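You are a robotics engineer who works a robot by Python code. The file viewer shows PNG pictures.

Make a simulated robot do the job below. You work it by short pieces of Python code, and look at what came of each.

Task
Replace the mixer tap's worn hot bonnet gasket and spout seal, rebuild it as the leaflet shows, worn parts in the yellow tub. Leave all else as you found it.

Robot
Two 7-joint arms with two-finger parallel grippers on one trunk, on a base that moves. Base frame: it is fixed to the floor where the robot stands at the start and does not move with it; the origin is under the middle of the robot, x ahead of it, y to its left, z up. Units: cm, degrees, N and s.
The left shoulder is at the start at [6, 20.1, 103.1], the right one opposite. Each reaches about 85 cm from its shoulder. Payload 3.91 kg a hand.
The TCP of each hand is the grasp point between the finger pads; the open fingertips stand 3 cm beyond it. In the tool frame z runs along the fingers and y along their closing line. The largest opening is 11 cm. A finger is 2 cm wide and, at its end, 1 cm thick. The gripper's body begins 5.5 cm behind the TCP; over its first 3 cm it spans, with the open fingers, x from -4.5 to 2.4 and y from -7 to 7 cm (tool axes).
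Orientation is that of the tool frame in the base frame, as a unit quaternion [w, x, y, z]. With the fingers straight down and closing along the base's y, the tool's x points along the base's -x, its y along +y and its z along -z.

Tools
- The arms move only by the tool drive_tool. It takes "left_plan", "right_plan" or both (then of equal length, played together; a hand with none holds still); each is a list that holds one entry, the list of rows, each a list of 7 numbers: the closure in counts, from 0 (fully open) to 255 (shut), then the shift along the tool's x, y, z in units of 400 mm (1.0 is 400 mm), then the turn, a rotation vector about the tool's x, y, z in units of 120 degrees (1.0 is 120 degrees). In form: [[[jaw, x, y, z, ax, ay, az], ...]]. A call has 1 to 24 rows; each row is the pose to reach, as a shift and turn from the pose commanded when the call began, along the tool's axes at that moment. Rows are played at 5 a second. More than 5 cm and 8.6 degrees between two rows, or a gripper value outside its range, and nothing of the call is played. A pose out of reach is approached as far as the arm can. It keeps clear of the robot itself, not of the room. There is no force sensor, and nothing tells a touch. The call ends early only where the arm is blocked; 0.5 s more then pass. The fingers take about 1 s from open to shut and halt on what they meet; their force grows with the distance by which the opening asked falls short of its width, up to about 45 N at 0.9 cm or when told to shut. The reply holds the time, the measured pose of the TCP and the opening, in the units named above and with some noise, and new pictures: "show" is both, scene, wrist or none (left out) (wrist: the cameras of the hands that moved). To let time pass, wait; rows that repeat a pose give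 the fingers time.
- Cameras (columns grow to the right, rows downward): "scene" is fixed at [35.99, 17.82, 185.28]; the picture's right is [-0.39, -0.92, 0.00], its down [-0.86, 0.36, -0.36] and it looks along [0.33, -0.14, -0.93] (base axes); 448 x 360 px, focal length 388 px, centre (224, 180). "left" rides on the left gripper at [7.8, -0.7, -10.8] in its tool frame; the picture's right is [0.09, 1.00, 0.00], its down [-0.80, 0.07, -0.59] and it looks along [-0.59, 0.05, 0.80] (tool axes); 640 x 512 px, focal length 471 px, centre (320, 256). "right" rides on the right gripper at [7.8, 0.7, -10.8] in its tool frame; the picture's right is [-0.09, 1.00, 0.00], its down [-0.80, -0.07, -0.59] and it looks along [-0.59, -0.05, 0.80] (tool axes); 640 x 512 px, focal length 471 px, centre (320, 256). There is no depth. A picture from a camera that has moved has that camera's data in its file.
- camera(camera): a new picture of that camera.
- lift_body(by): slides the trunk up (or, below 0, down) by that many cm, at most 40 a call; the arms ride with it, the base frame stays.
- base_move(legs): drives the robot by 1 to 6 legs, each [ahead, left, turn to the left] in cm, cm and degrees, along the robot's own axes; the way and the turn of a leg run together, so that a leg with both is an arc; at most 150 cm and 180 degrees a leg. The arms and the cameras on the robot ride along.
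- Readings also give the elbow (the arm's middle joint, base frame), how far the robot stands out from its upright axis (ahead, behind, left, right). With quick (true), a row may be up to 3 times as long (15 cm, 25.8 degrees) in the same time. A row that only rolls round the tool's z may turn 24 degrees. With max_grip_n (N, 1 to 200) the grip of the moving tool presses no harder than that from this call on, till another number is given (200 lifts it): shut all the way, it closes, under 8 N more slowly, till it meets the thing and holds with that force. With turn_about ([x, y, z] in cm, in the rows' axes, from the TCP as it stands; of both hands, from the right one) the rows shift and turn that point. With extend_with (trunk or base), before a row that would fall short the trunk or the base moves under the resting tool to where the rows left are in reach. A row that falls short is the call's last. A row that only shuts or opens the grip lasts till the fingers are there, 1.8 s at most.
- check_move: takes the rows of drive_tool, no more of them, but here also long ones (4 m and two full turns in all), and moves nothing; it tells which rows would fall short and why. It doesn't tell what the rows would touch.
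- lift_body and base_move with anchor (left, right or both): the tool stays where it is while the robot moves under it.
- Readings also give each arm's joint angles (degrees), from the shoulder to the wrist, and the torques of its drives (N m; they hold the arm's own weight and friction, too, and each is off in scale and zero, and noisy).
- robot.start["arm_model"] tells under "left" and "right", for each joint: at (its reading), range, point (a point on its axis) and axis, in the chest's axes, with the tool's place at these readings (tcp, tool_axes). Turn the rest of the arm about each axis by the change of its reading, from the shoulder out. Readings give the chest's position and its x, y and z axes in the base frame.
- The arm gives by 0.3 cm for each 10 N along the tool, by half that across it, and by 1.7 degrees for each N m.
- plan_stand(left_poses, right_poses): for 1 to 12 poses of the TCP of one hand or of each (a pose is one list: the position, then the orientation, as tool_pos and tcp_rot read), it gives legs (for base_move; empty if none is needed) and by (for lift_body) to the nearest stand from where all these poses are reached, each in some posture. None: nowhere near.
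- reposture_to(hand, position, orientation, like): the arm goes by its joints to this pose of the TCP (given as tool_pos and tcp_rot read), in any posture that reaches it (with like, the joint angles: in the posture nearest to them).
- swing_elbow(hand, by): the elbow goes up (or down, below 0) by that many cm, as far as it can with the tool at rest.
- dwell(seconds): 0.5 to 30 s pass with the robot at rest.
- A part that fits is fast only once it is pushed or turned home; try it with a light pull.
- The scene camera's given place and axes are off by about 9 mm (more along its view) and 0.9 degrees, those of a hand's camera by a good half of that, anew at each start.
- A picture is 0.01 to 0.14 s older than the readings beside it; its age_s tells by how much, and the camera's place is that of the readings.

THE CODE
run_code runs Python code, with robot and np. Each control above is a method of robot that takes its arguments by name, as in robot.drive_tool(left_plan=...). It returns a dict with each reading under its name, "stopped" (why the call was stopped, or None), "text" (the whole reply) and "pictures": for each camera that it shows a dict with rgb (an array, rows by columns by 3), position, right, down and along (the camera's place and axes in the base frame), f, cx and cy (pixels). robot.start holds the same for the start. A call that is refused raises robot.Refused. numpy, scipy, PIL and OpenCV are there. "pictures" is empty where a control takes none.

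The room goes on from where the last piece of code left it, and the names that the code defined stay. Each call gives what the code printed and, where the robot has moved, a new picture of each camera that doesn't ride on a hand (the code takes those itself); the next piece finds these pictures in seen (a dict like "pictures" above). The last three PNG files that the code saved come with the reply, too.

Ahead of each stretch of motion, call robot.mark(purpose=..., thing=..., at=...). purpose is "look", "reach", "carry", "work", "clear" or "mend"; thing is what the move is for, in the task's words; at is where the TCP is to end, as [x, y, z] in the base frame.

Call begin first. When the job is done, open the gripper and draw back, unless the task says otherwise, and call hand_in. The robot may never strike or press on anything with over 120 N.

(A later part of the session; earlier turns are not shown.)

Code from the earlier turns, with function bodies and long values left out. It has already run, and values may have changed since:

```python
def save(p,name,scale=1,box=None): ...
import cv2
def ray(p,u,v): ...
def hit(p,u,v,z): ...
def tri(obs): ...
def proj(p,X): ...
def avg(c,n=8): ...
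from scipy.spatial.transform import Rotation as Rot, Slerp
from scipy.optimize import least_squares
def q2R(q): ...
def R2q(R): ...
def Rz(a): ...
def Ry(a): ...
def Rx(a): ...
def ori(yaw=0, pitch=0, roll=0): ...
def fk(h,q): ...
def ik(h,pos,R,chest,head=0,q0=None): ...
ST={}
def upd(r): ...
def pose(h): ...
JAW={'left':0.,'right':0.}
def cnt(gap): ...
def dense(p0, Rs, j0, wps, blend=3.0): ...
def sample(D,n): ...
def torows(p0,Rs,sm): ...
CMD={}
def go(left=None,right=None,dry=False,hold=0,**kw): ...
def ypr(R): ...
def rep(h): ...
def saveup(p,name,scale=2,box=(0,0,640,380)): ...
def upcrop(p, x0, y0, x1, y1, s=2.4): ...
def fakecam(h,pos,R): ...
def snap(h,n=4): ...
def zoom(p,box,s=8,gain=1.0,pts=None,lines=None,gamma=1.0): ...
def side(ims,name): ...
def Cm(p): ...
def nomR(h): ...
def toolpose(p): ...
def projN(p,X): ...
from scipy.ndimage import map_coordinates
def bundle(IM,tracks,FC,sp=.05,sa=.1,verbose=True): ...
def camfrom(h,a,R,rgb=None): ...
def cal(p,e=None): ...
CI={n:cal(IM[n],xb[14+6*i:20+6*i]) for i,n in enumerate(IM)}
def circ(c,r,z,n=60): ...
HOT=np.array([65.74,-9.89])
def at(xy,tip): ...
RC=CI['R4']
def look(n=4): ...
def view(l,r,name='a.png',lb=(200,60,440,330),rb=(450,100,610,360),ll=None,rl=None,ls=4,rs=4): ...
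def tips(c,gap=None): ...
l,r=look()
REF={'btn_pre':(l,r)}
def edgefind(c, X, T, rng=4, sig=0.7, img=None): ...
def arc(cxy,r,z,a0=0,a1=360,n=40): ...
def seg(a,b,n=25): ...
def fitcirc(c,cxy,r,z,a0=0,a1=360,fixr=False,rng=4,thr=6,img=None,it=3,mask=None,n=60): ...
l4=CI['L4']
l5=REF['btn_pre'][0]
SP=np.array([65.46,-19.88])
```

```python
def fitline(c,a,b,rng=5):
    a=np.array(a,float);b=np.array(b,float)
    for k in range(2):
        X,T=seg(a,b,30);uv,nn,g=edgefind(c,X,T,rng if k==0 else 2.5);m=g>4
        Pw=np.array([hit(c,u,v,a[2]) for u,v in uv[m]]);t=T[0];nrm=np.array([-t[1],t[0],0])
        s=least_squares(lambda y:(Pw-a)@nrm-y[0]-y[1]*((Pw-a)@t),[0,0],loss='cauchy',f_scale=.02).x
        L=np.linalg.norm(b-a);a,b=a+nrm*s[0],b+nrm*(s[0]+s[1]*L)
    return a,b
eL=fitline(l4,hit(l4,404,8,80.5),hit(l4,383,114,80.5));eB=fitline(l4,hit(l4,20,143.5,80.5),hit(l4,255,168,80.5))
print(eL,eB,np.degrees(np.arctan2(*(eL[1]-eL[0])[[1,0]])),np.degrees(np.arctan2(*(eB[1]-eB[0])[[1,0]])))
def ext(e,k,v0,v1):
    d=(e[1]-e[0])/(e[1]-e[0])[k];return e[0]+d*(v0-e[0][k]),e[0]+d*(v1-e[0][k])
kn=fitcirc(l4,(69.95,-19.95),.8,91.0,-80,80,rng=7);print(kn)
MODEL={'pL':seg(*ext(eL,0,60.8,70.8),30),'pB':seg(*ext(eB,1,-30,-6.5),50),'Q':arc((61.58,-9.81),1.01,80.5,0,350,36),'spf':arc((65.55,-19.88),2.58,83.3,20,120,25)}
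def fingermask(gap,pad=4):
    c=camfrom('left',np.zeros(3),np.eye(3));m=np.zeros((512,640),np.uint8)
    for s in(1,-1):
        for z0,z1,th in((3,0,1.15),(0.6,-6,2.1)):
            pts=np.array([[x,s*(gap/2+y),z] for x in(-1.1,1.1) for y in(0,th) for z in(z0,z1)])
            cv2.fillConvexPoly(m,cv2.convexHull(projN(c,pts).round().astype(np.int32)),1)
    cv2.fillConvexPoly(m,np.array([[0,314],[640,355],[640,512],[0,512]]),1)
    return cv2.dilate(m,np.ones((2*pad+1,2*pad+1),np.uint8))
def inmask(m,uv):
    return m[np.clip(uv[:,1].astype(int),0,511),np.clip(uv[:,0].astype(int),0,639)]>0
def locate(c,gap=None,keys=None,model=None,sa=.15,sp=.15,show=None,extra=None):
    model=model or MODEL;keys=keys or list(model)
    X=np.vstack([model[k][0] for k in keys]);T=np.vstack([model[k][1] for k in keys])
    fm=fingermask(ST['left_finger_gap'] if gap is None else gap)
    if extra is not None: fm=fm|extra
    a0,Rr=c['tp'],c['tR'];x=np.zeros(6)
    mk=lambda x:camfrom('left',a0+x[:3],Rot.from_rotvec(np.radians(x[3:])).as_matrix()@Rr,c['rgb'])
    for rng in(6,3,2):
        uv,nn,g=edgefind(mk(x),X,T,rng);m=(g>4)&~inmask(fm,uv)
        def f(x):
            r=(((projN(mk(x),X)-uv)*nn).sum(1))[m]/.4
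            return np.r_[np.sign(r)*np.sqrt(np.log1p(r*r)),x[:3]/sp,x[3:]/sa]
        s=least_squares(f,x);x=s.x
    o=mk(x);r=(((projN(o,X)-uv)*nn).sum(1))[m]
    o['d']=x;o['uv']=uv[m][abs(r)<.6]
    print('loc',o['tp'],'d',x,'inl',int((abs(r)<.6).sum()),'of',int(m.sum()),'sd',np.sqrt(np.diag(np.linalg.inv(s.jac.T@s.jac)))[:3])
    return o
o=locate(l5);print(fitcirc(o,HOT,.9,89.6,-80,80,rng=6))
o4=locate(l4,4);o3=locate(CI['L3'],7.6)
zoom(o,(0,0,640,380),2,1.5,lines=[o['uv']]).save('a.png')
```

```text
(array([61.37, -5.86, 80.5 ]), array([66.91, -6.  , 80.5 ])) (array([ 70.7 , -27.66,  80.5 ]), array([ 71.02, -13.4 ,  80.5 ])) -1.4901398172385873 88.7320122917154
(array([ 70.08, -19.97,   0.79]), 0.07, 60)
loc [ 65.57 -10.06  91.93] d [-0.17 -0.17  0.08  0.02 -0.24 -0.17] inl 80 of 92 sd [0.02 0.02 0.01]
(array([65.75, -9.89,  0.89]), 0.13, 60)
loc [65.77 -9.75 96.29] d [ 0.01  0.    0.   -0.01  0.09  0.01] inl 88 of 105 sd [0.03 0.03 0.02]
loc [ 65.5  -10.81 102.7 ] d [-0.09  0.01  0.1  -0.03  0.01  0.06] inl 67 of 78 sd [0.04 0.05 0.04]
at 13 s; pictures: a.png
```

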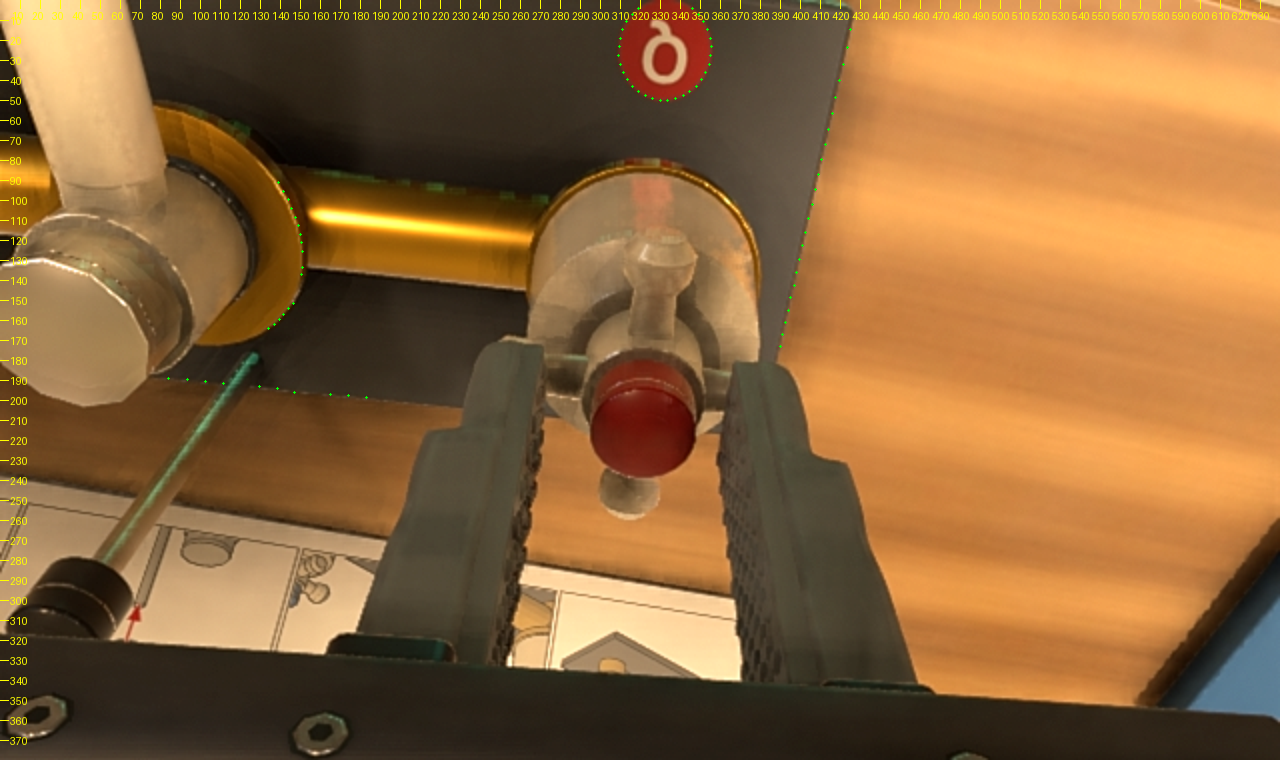

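```python
def grip(gap,n=None,h='left',shift=None):
    kw={} if n is None else dict(max_grip_n=n)
    a,R=CMD[h];rows=[]
    if shift is not None:
        rows=torows(a,R,[(a+np.array(shift),R,JAW[h])]);a2=a+np.array(shift)
    else: a2=a
    rows+=torows(a,R,[(a2,R,cnt(gap))])
    r=upd(robot.drive_tool(**{h+'_plan':[rows]},**kw));CMD[h]=(a2,R);JAW[h]=cnt(gap)
    if r['stopped']: print('STOPPED',r['text'])
    rep(h);return r
def rel(d,**k): return dict(p=CMD['left'][0]+np.array(d,float),**k)
grip(0,30,shift=[.14,.14,-.05])
l,r=look();o=locate(l);REF['btn_g']=(o,r);GP={'btn':CMD['left'][0].copy()};print(fitcirc(o,HOT,.9,89.6,-80,80,rng=6))
view(o,r,'a.png')
robot.mark(purpose='work',thing='red hot button',at=list(CMD['left'][0]+[0,0,1.5]))
go([rel([0,0,1.5],v=.4)])
l,r=look();o=locate(l);REF['btn_up']=(o,r);view(o,r,'b.png')
```

```text
left t 14.2 pos [65.97 -9.79 91.69] ypr [-0.11 -0.23 -0.11] gap 1.7 err [ 0.09 -0.04 -0.11] q [-34.  46.  14.  99. -29.  55.  65.] tq [-5.35, -10.12, 3.9, -5.2, -0.08, 0.01, 0.05]
loc [65.84 -9.88 91.87] d [-0.04 -0.13  0.07  0.06 -0.18 -0.14] inl 81 of 87 sd [0.02 0.02 0.01]
(array([65.77, -9.88,  0.88]), 0.19, 60)
left t 15.8 pos [65.91 -9.88 93.17] ypr [-0.11 -0.11 -0.11] gap 1.7 err [ 0.03 -0.13 -0.13] q [-34.  44.  14.  98. -28.  58.  65.] tq [-4.45, -10.76, 4.07, -4.99, -0.06, 0.03, 0.05]
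loc [65.89 -9.99 93.36] d [ 0.01 -0.24  0.06  0.13 -0.1  -0.19] inl 82 of 95 sd [0.02 0.02 0.01]
at 16 s; pictures: scene, a.png, b.png
```

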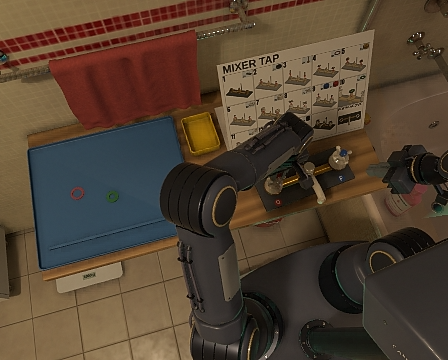

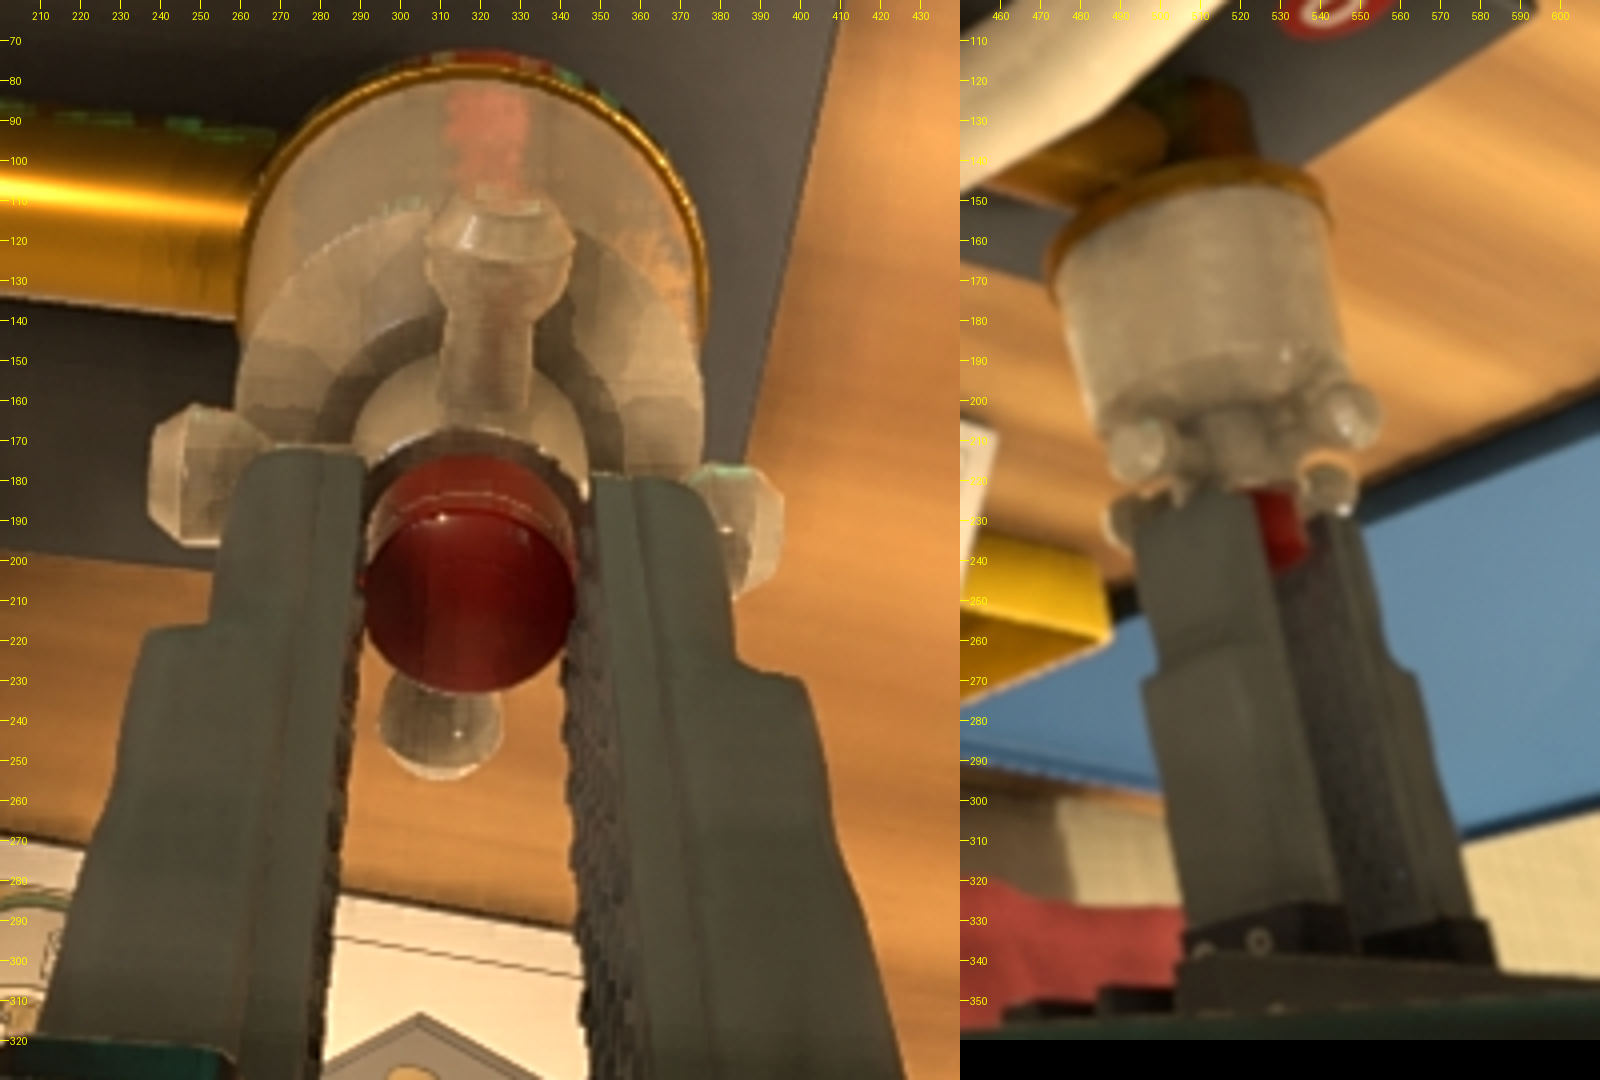

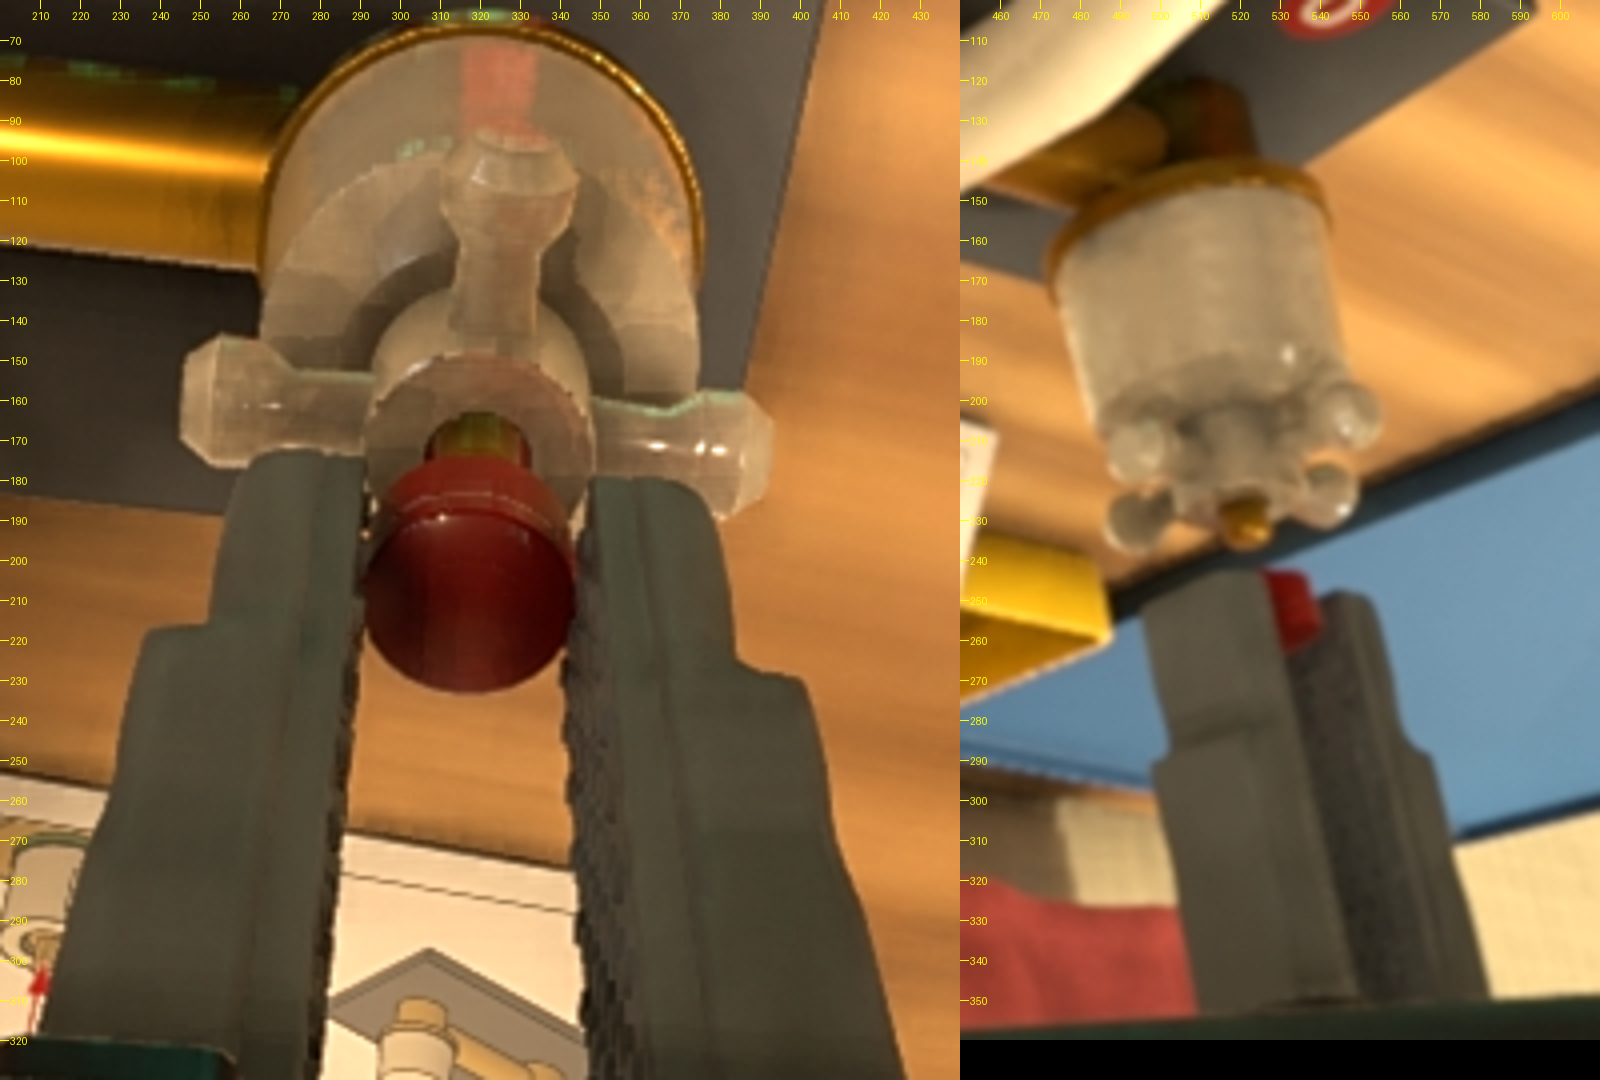

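```python
SLOT=dict(btn=(85.5,16.5),handle=(82,23.5),bell=(75.5,25),nut=(80,16),bonnet=(74.5,16.5))
robot.mark(purpose='carry',thing='red hot button',at=at(SLOT['btn'],79.7))
go([rel([0,0,1.5],b=1.2),dict(p=at((74,7),90),b=8),dict(p=at(SLOT['btn'],85),b=3),dict(p=at(SLOT['btn'],81.3),v=2)])
l,r=look();REF['btn_hov']=(l,r);print(l['meas'][0]);save(l,'a.png',2,(0,0,640,380))
```

```text
left t 18.7 pos [85.81 16.24 84.24] ypr [-0.11 -0.11 -0.11] gap 1.7 err [ 0.31 -0.26 -0.06] q [  2.  52.   7.  78. -32.  56.  22.] tq [-7.12, -14.1, 4.55, -5.25, 0.03, 0.18, -0.01]
[85.81 16.25 84.18]
at 19 s; pictures: scene, a.png
```

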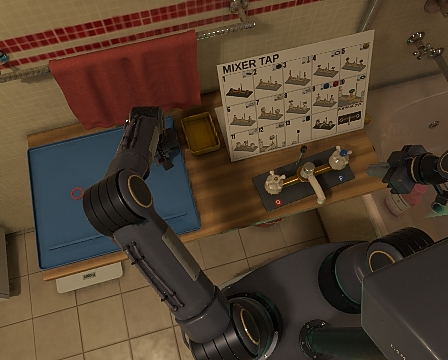

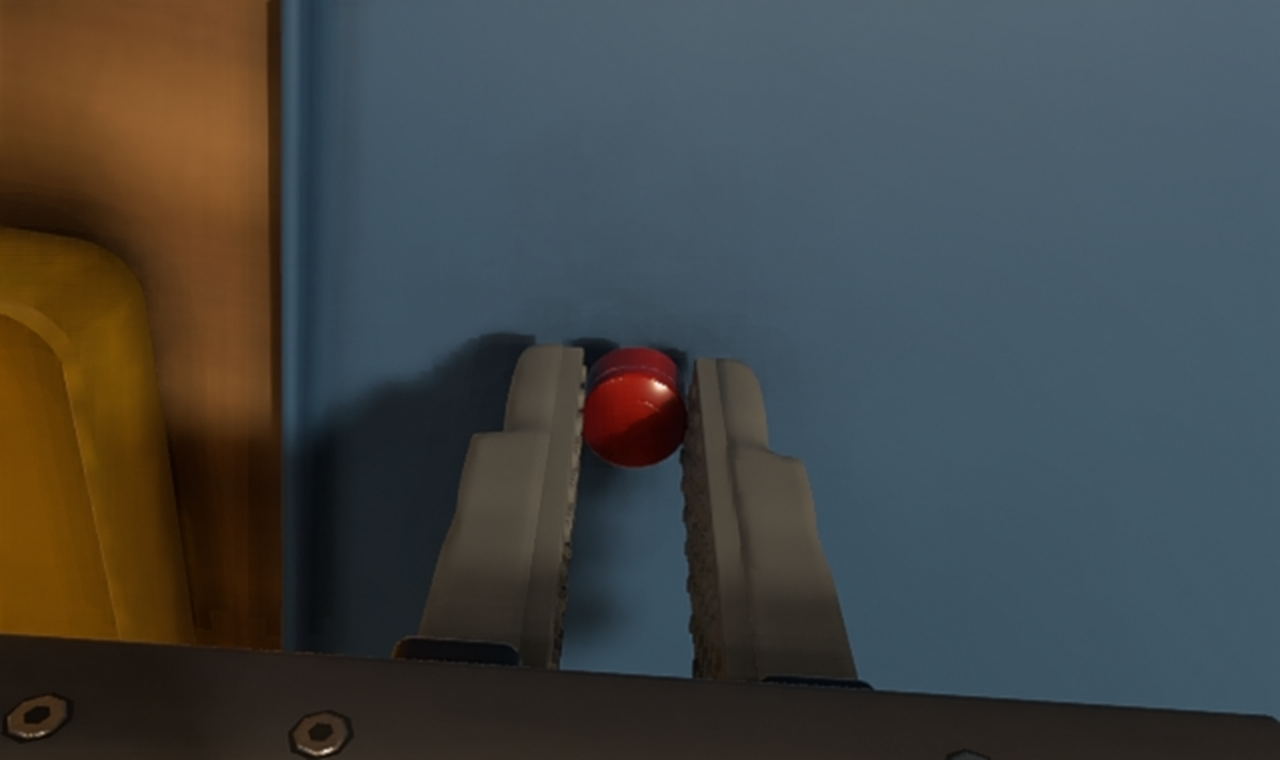

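```python
go([dict(p=at(SLOT['btn'],80.15),v=.6)])
l2,r=look();print(l2['meas'][0])
side([zoom(l,(225,150,375,250),6,1.6),zoom(l2,(225,150,375,250),6,1.6)],'a.png')
```

```text
left t 19.5 pos [85.72 16.23 82.9 ] ypr [-0.11 -0.11 -0.11] gap 1.7 err [ 0.22 -0.27 -0.25] q [  2.  53.   7.  78. -32.  54.  22.] tq [-7.38, -13.47, 4.14, -4.65, -0.11, 0.05, 0.04]
[85.74 16.07 83.02]
at 20 s; pictures: scene, a.png
```

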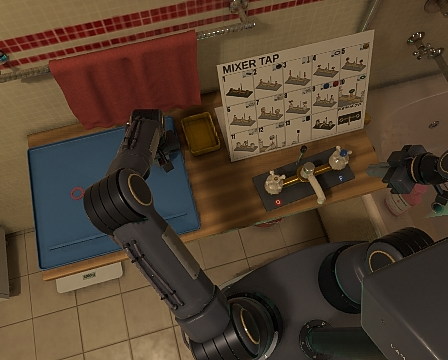

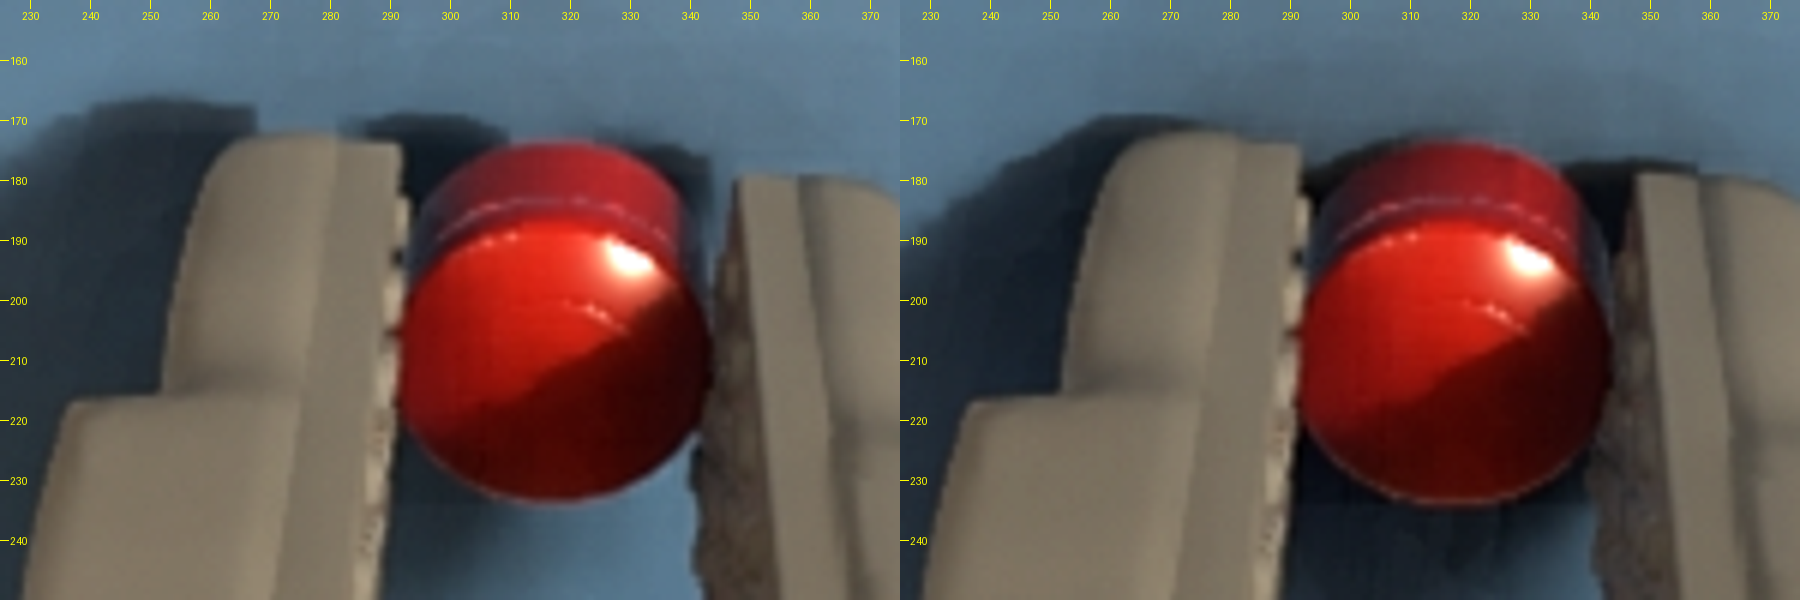

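```python
go([dict(p=at(SLOT['btn'],79.72),v=.3)])
l3,r=look();print(l3['meas'][0])
PL={'btn':CMD['left'][0].copy()}
robot.mark(purpose='clear',thing='red hot button',at=list(CMD['left'][0]))
grip(3.0)
l4_,r=look();REF['btn_put']=(l4_,r)
side([zoom(l3,(245,150,395,250),6,1.6),zoom(l4_,(245,150,395,250),6,1.6)],'a.png')
```

```text
left t 20.1 pos [85.76 16.3  82.65] ypr [-0.11 -0.11 -0.11] gap 1.7 err [ 0.26 -0.2  -0.07] q [  2.  54.   7.  78. -32.  54.  22.] tq [-6.37, -12.81, 4.05, -4.36, 0.03, 0.06, -0.06]
[85.64 16.26 82.58]
left t 21.1 pos [85.8  16.25 82.56] ypr [-0.11 -0.23 -0.11] gap 2.99 err [ 0.3  -0.25 -0.16] q [  2.  54.   7.  78. -32.  54.  22.] tq [-7.11, -14.45, 4.32, -4.59, -0.03, 0.12, 0.0]
at 21 s; pictures: scene, a.png
```

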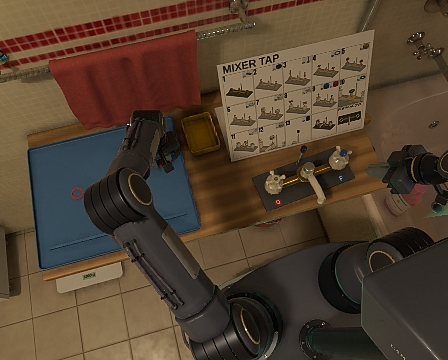

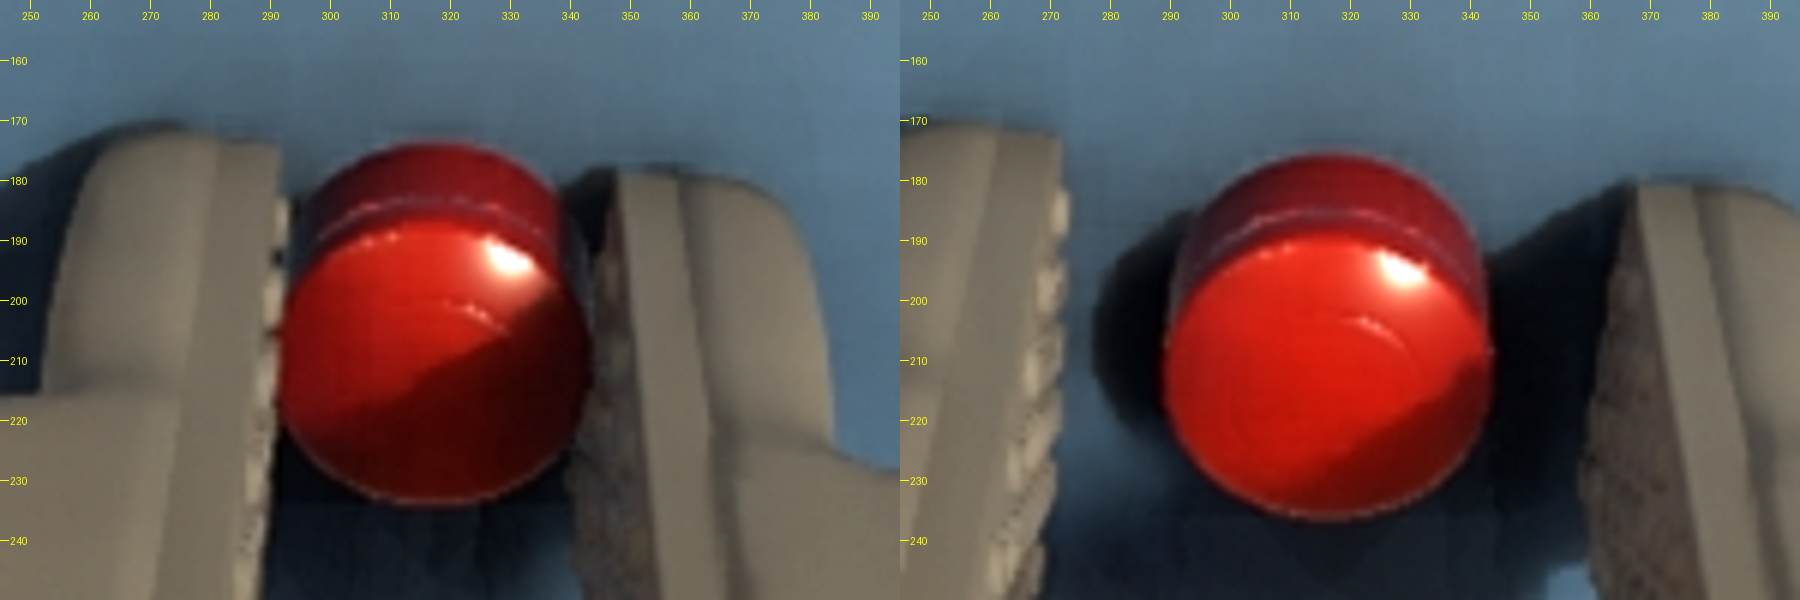

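```python
TRAY=79.65;YAW=-1.5;RT=ori(YAW,0)
HOT=np.array([65.76,-9.89]);BIAS=np.array([.05,.17,-.06])
def atb(xy,tip): return list(np.array(at(xy,tip))+BIAS)
robot.mark(purpose='reach',thing='hot handle',at=at(HOT,87.35))
go([rel([0,0,4],b=2,v=3),dict(p=at((74,6),91),R=RT,gap=7.4,b=8),dict(p=atb(HOT,92.5),b=2),dict(p=atb(HOT,87.35),v=2)])
l,r=look();o=locate(l);REF['handle_pre']=(o,r);view(o,r,lb=(160,60,480,330),ll=tips(o),rl=tips(r))
```

```text
left t 24.7 pos [66.02 -9.81 90.21] ypr [-1.72  0.12 -0.23] gap 7.35 err [ 0.21 -0.09 -0.08] q [-33.  47.  14.  99. -31.  53.  65.] tq [-4.27, -11.29, 4.48, -4.54, -0.01, 0.18, 0.0]
loc [65.93 -9.88 90.49] d [ 0.12 -0.16  0.2   0.14 -0.19 -0.33] inl 79 of 95 sd [0.02 0.02 0.01]
at 25 s; pictures: scene, a.png
```

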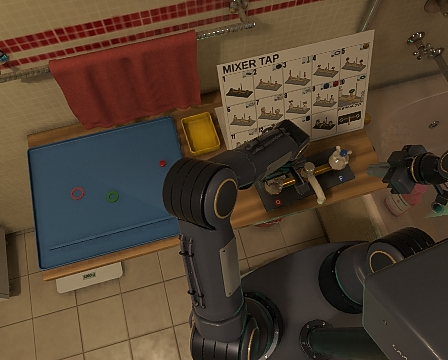

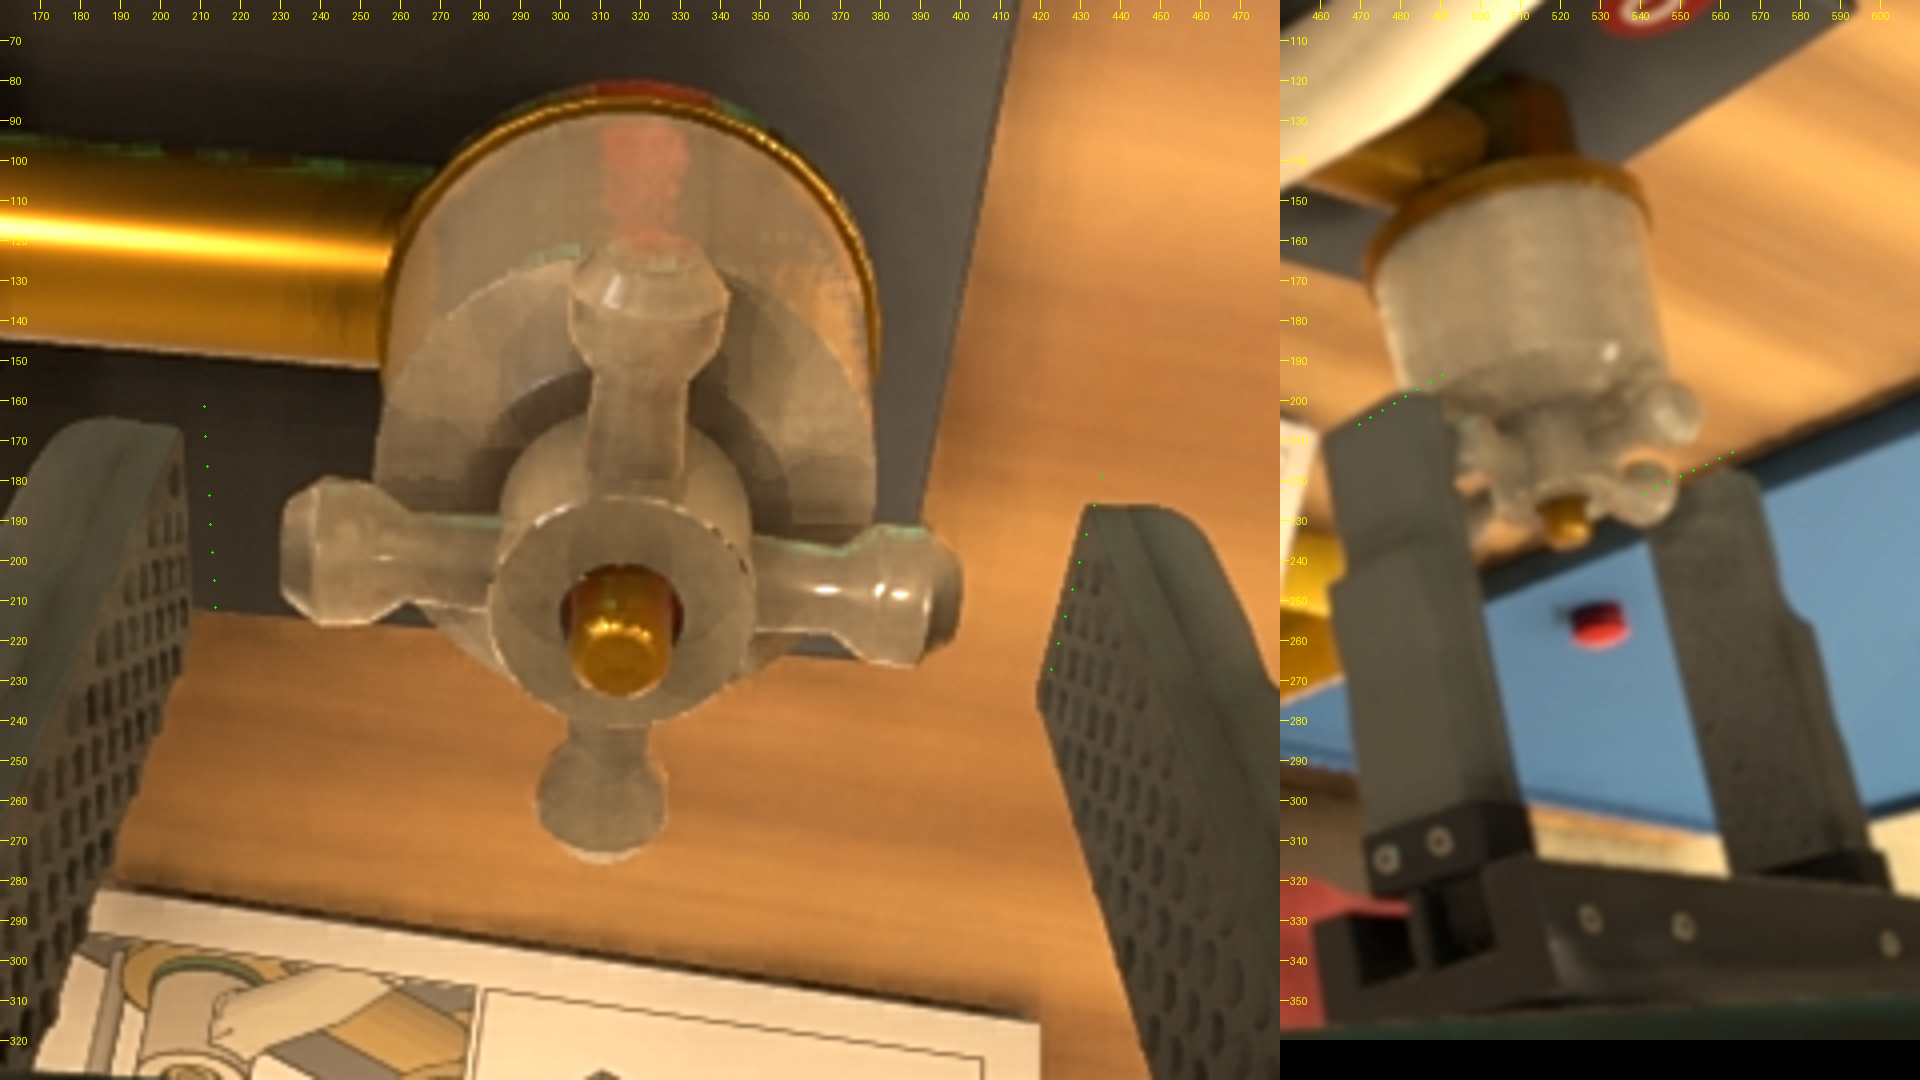

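```python
def tips(c,gap=None,o=None):
    a,R=(o['tp'],o['tR']) if o else CMD['left'];g=ST['left_finger_gap'] if gap is None else gap
    return [projN(c,np.array([a+R@np.array([x,s*(g/2+.08),3]) for x in np.linspace(-.97,.97,8)])) for s in(1,-1)]
grip(0,30,shift=[-.1,0,-.1])
l,r=look();o=locate(l);REF['handle_g']=(o,r);GP['handle']=CMD['left'][0].copy();print(fitcirc(o,HOT,1.1,88.65,0,360,rng=4))
view(o,r,'a.png')
robot.mark(purpose='work',thing='hot handle',at=list(CMD['left'][0]+[0,0,3.]))
go([rel([0,0,1.0],v=.5,b=0),rel([0,0,3.0],v=1.0)])
l,r=look();o=locate(l);REF['handle_up']=(o,r);view(o,r,'b.png')
```

```text
left t 26.2 pos [65.82 -9.75 90.24] ypr [-1.95 -0.12  0.11] gap 5.49 err [ 0.11 -0.03  0.05] q [-33.  47.  14.  99. -31.  53.  65.] tq [-3.69, -10.62, 3.79, -4.88, -0.06, 0.31, -0.02]
loc [65.85 -9.83 90.3 ] d [ 0.14 -0.11  0.11  0.18 -0.04 -0.34] inl 76 of 94 sd [0.02 0.02 0.01]
(array([65.74, -9.83,  1.05]), 0.22, 52)
left t 27.9 pos [65.78 -9.95 93.14] ypr [-1.83 -0.12  0.11] gap 5.49 err [ 0.07 -0.23 -0.05] q [-33.  44.  15.  98. -29.  58.  64.] tq [-4.93, -10.51, 4.42, -5.42, -0.02, 0.07, 0.03]
loc [65.66 -9.93 93.38] d [-0.05 -0.21  0.19  0.08 -0.18 -0.37] inl 89 of 99 sd [0.02 0.02 0.01]
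at 28 s; pictures: scene, a.png, b.png
```

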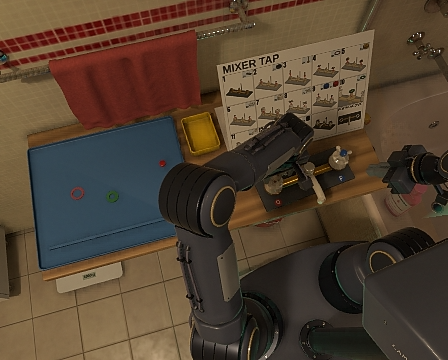

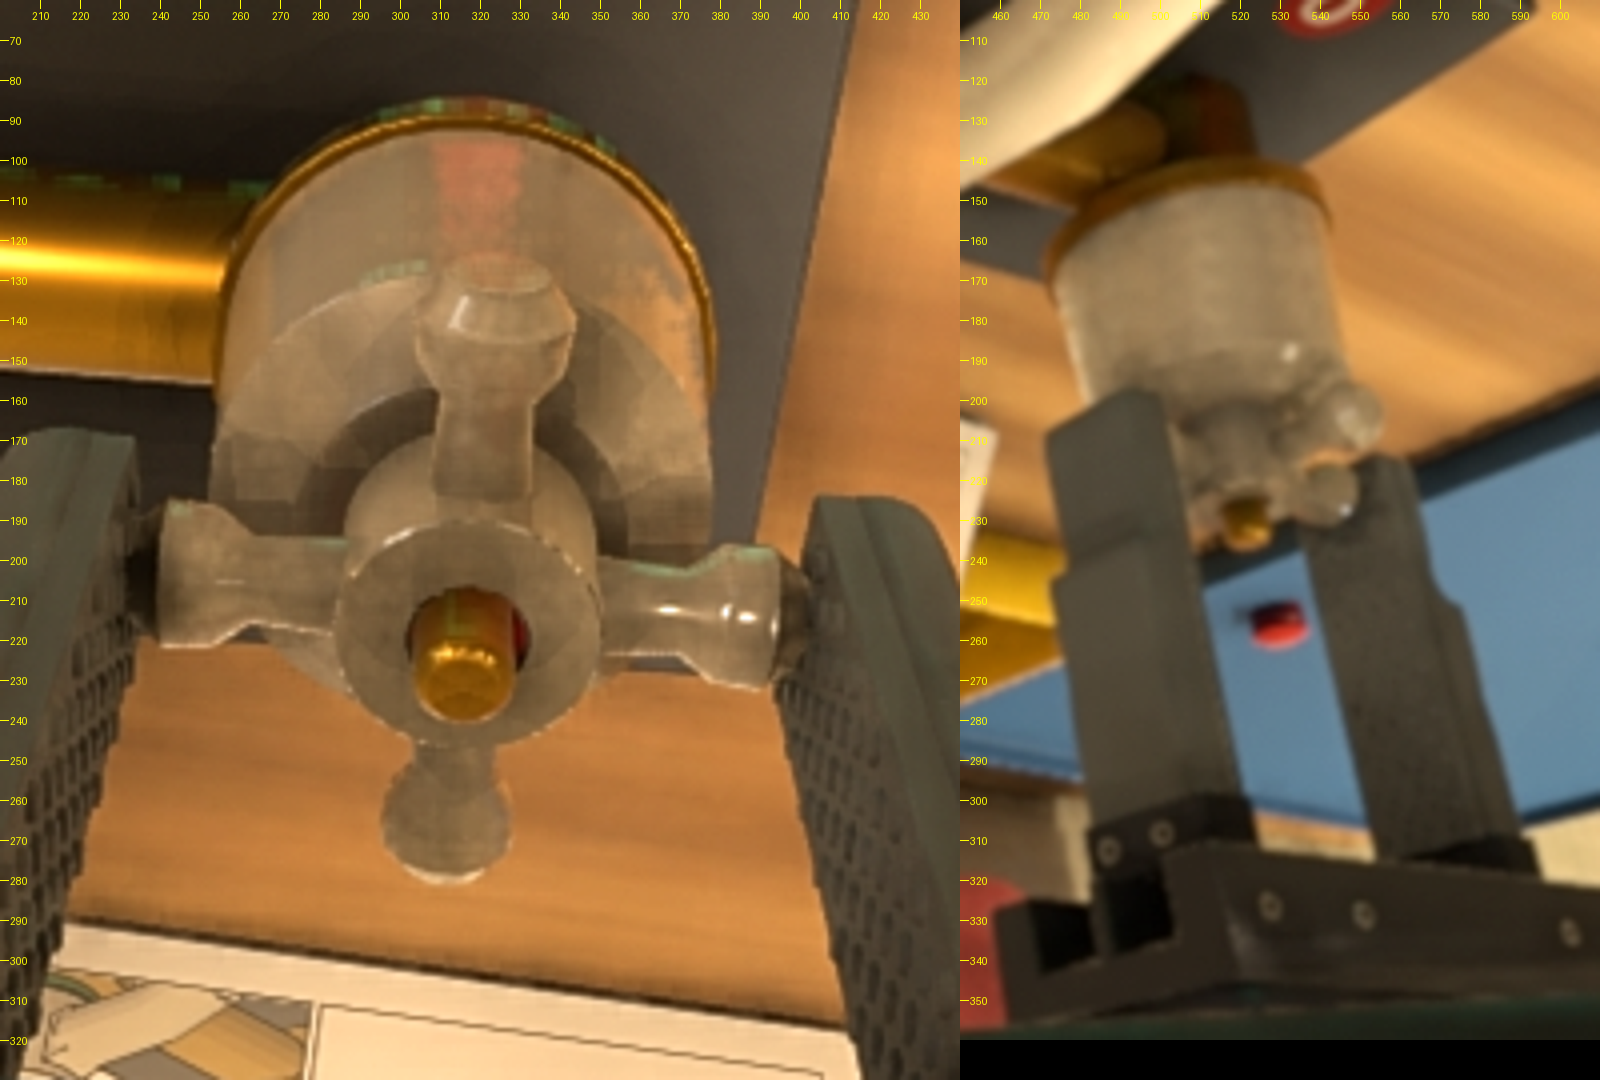

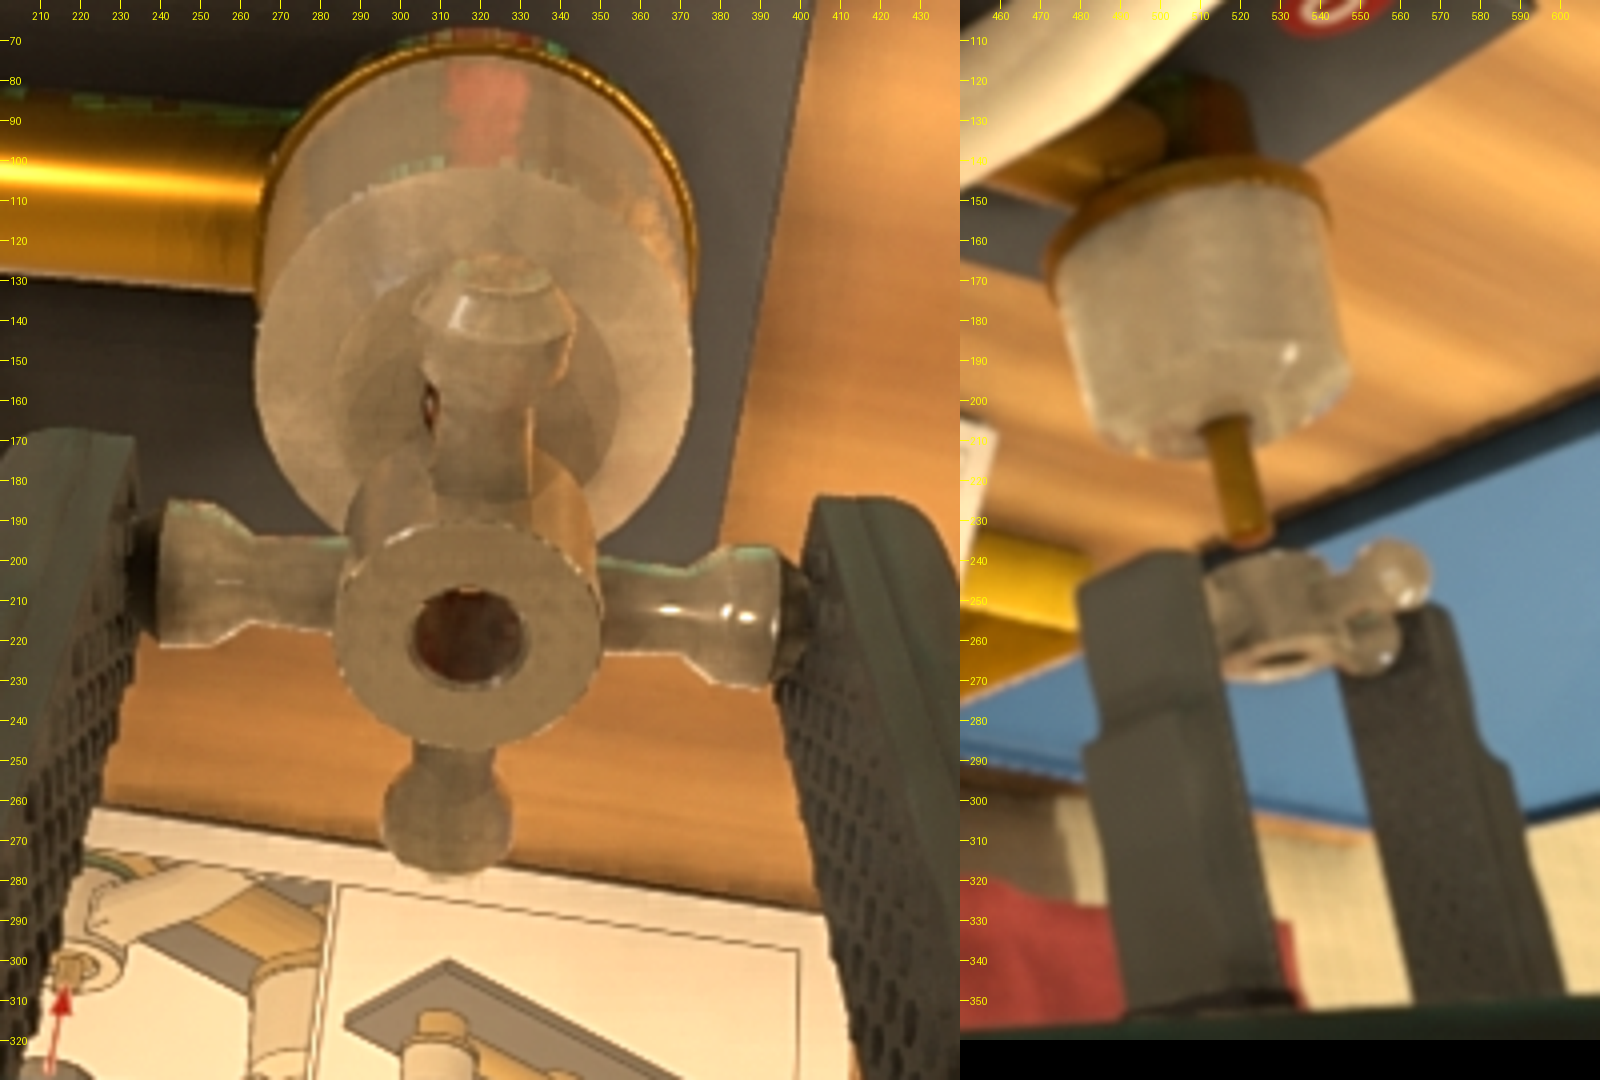

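```python
for z in np.arange(83,91.1,.5): print(z,projN(RC,np.r_[HOT,z]),end='; ')
a=o['tp']
cs=[circ(HOT,1.4,87.2),circ(HOT,2.3,86.5),circ(HOT,.42,89.35,16),circ(a[:2]+[-.09,0],1.07,87.2+3.08),circ(a[:2]+[-.09,0],1.07,88.65+3.08)]
view(o,r,lb=(250,60,390,260),rb=(465,130,575,280),ll=[projN(o,c) for c in cs],rl=[projN(r,c) for c in cs],ls=5,rs=7)
```

```text
83.0 [505.54 158.5 ]; 83.5 [506.77 164.16]; 84.0 [508.01 169.88]; 84.5 [509.27 175.65]; 85.0 [510.54 181.48]; 85.5 [511.82 187.38]; 86.0 [513.11 193.33]; 86.5 [514.42 199.35]; 87.0 [515.75 205.43]; 87.5 [517.08 211.58]; 88.0 [518.44 217.79]; 88.5 [519.8  224.06]; 89.0 [521.18 230.41]; 89.5 [522.58 236.82]; 90.0 [523.99 243.31]; 90.5 [525.41 249.86]; 91.0 [526.86 256.49];
at 28 s; pictures: a.png
```

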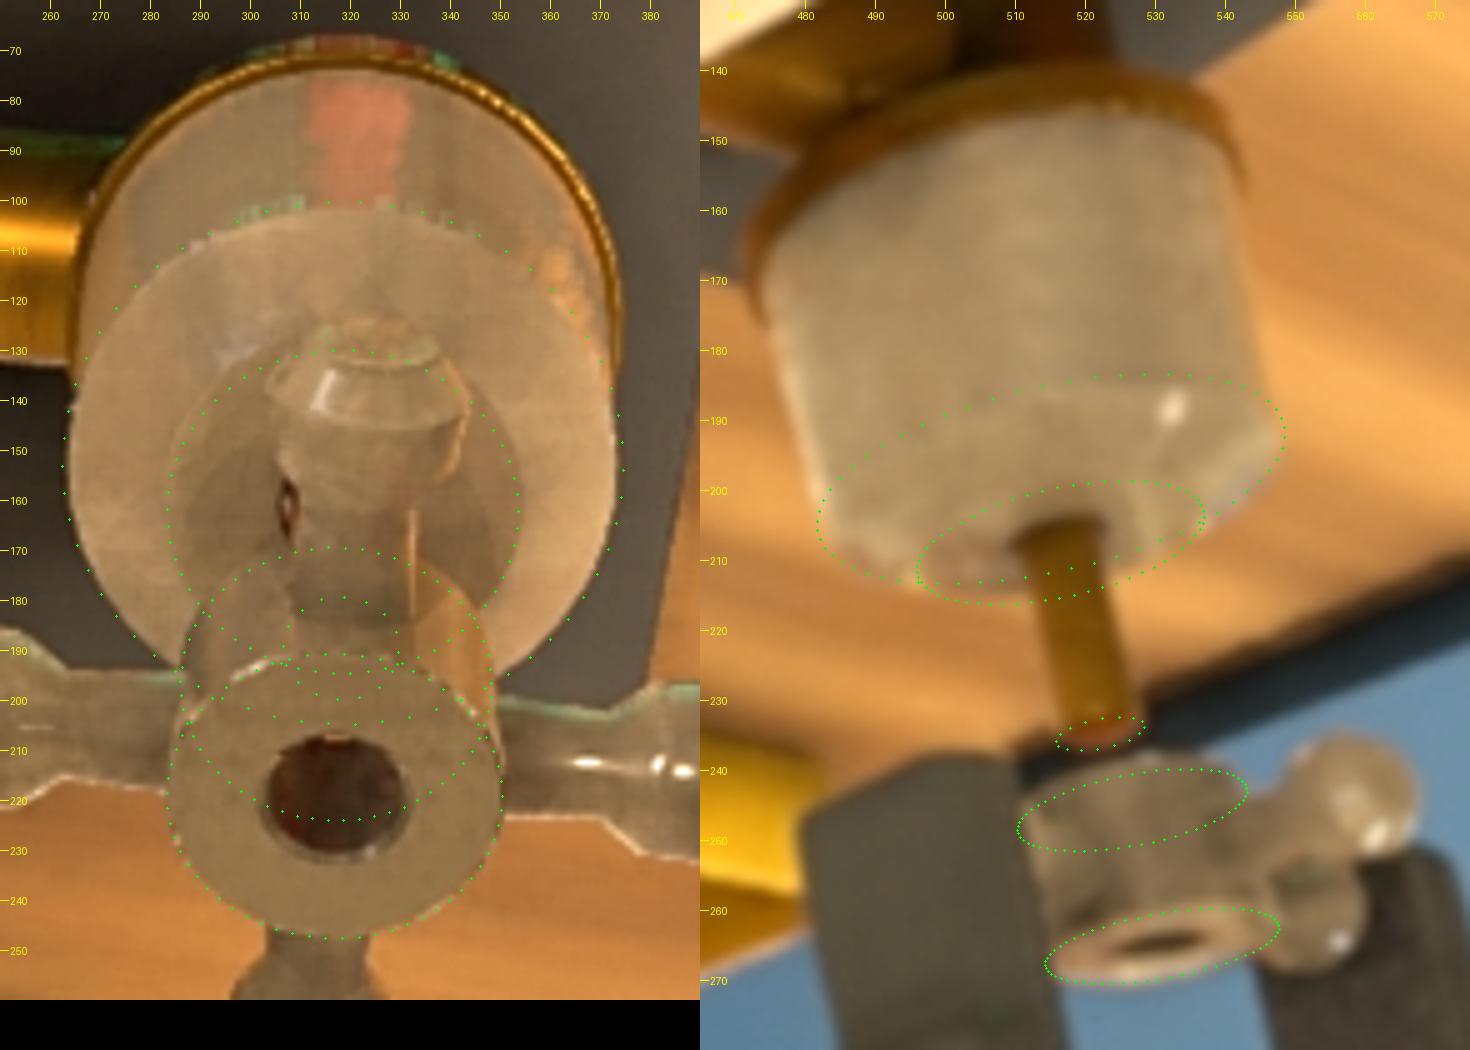

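```python
def put(name,thing,below,opengap,via=(74,7),zvia=91,up=1.0,R=None):
    tip=TRAY+below-.05
    robot.mark(purpose='carry',thing=thing,at=at(SLOT[name],tip))
    w=[rel([0,0,up],b=up*.9),dict(p=at(via,zvia),b=8),dict(p=at(SLOT[name],tip+6),b=3),dict(p=at(SLOT[name],tip+1),v=2.4,b=0),dict(p=at(SLOT[name],tip),v=.6)]
    if R is not None: w[2]['R']=R
    go(w)
    a,_=look();PL[name]=CMD['left'][0].copy()
    robot.mark(purpose='clear',thing=thing,at=list(CMD['left'][0]))
    grip(opengap)
    b,r=look();REF[name+'_put']=(b,r);REF[name+'_put0']=(a,r)
    return a,b
a,b=put('handle','hot handle',.22,6.8)
side([zoom(a,(210,110,420,290),4,1.4),zoom(b,(210,110,420,290),4,1.4)],'a.png')
robot.mark(purpose='reach',thing='hot bell cover',at=at(HOT,84.3))
go([rel([0,0,4.5],b=2,v=3),dict(p=at((73,7),91.5),gap=6.2,b=8),dict(p=atb(HOT,92.5),b=2),dict(p=atb(HOT,87.5),v=3,b=0),dict(p=atb(HOT,84.3),v=1.8)])
l,r=look();o=locate(l);REF['bell_pre']=(o,r);view(o,r,'b.png',lb=(160,60,480,330),ll=tips(o,o=o),rl=tips(r,o=o))
```

```text
left t 31.1 pos [82.31 23.38 82.76] ypr [-1.83 -0.12  0.11] gap 5.49 err [ 0.31 -0.12 -0.06] q [ 10.  47.   6.  87. -32.  50.  14.] tq [-5.8, -12.31, 4.59, -4.55, 0.05, 0.09, -0.03]
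left t 31.8 pos [82.2  23.46 82.5 ] ypr [-1.95  0.12 -0.23] gap 6.81 err [ 0.2  -0.04 -0.32] q [ 10.  46.   6.  87. -33.  49.  14.] tq [-6.7, -13.76, 4.21, -4.27, -0.05, 0.03, 0.0]
left t 35.2 pos [66.08 -9.97 87.16] ypr [-1.72  0.   -0.11] gap 6.19 err [ 0.27 -0.25 -0.08] q [-33.  51.  12. 100. -32.  49.  66.] tq [-4.53, -11.84, 3.98, -4.27, 0.0, 0.05, -0.03]
loc [65.95 -9.95 87.3 ] d [ 0.14 -0.23  0.06  0.37 -0.07 -0.26] inl 78 of 89 sd [0.01 0.01 0.01]
at 35 s; pictures: scene, a.png, b.png
```

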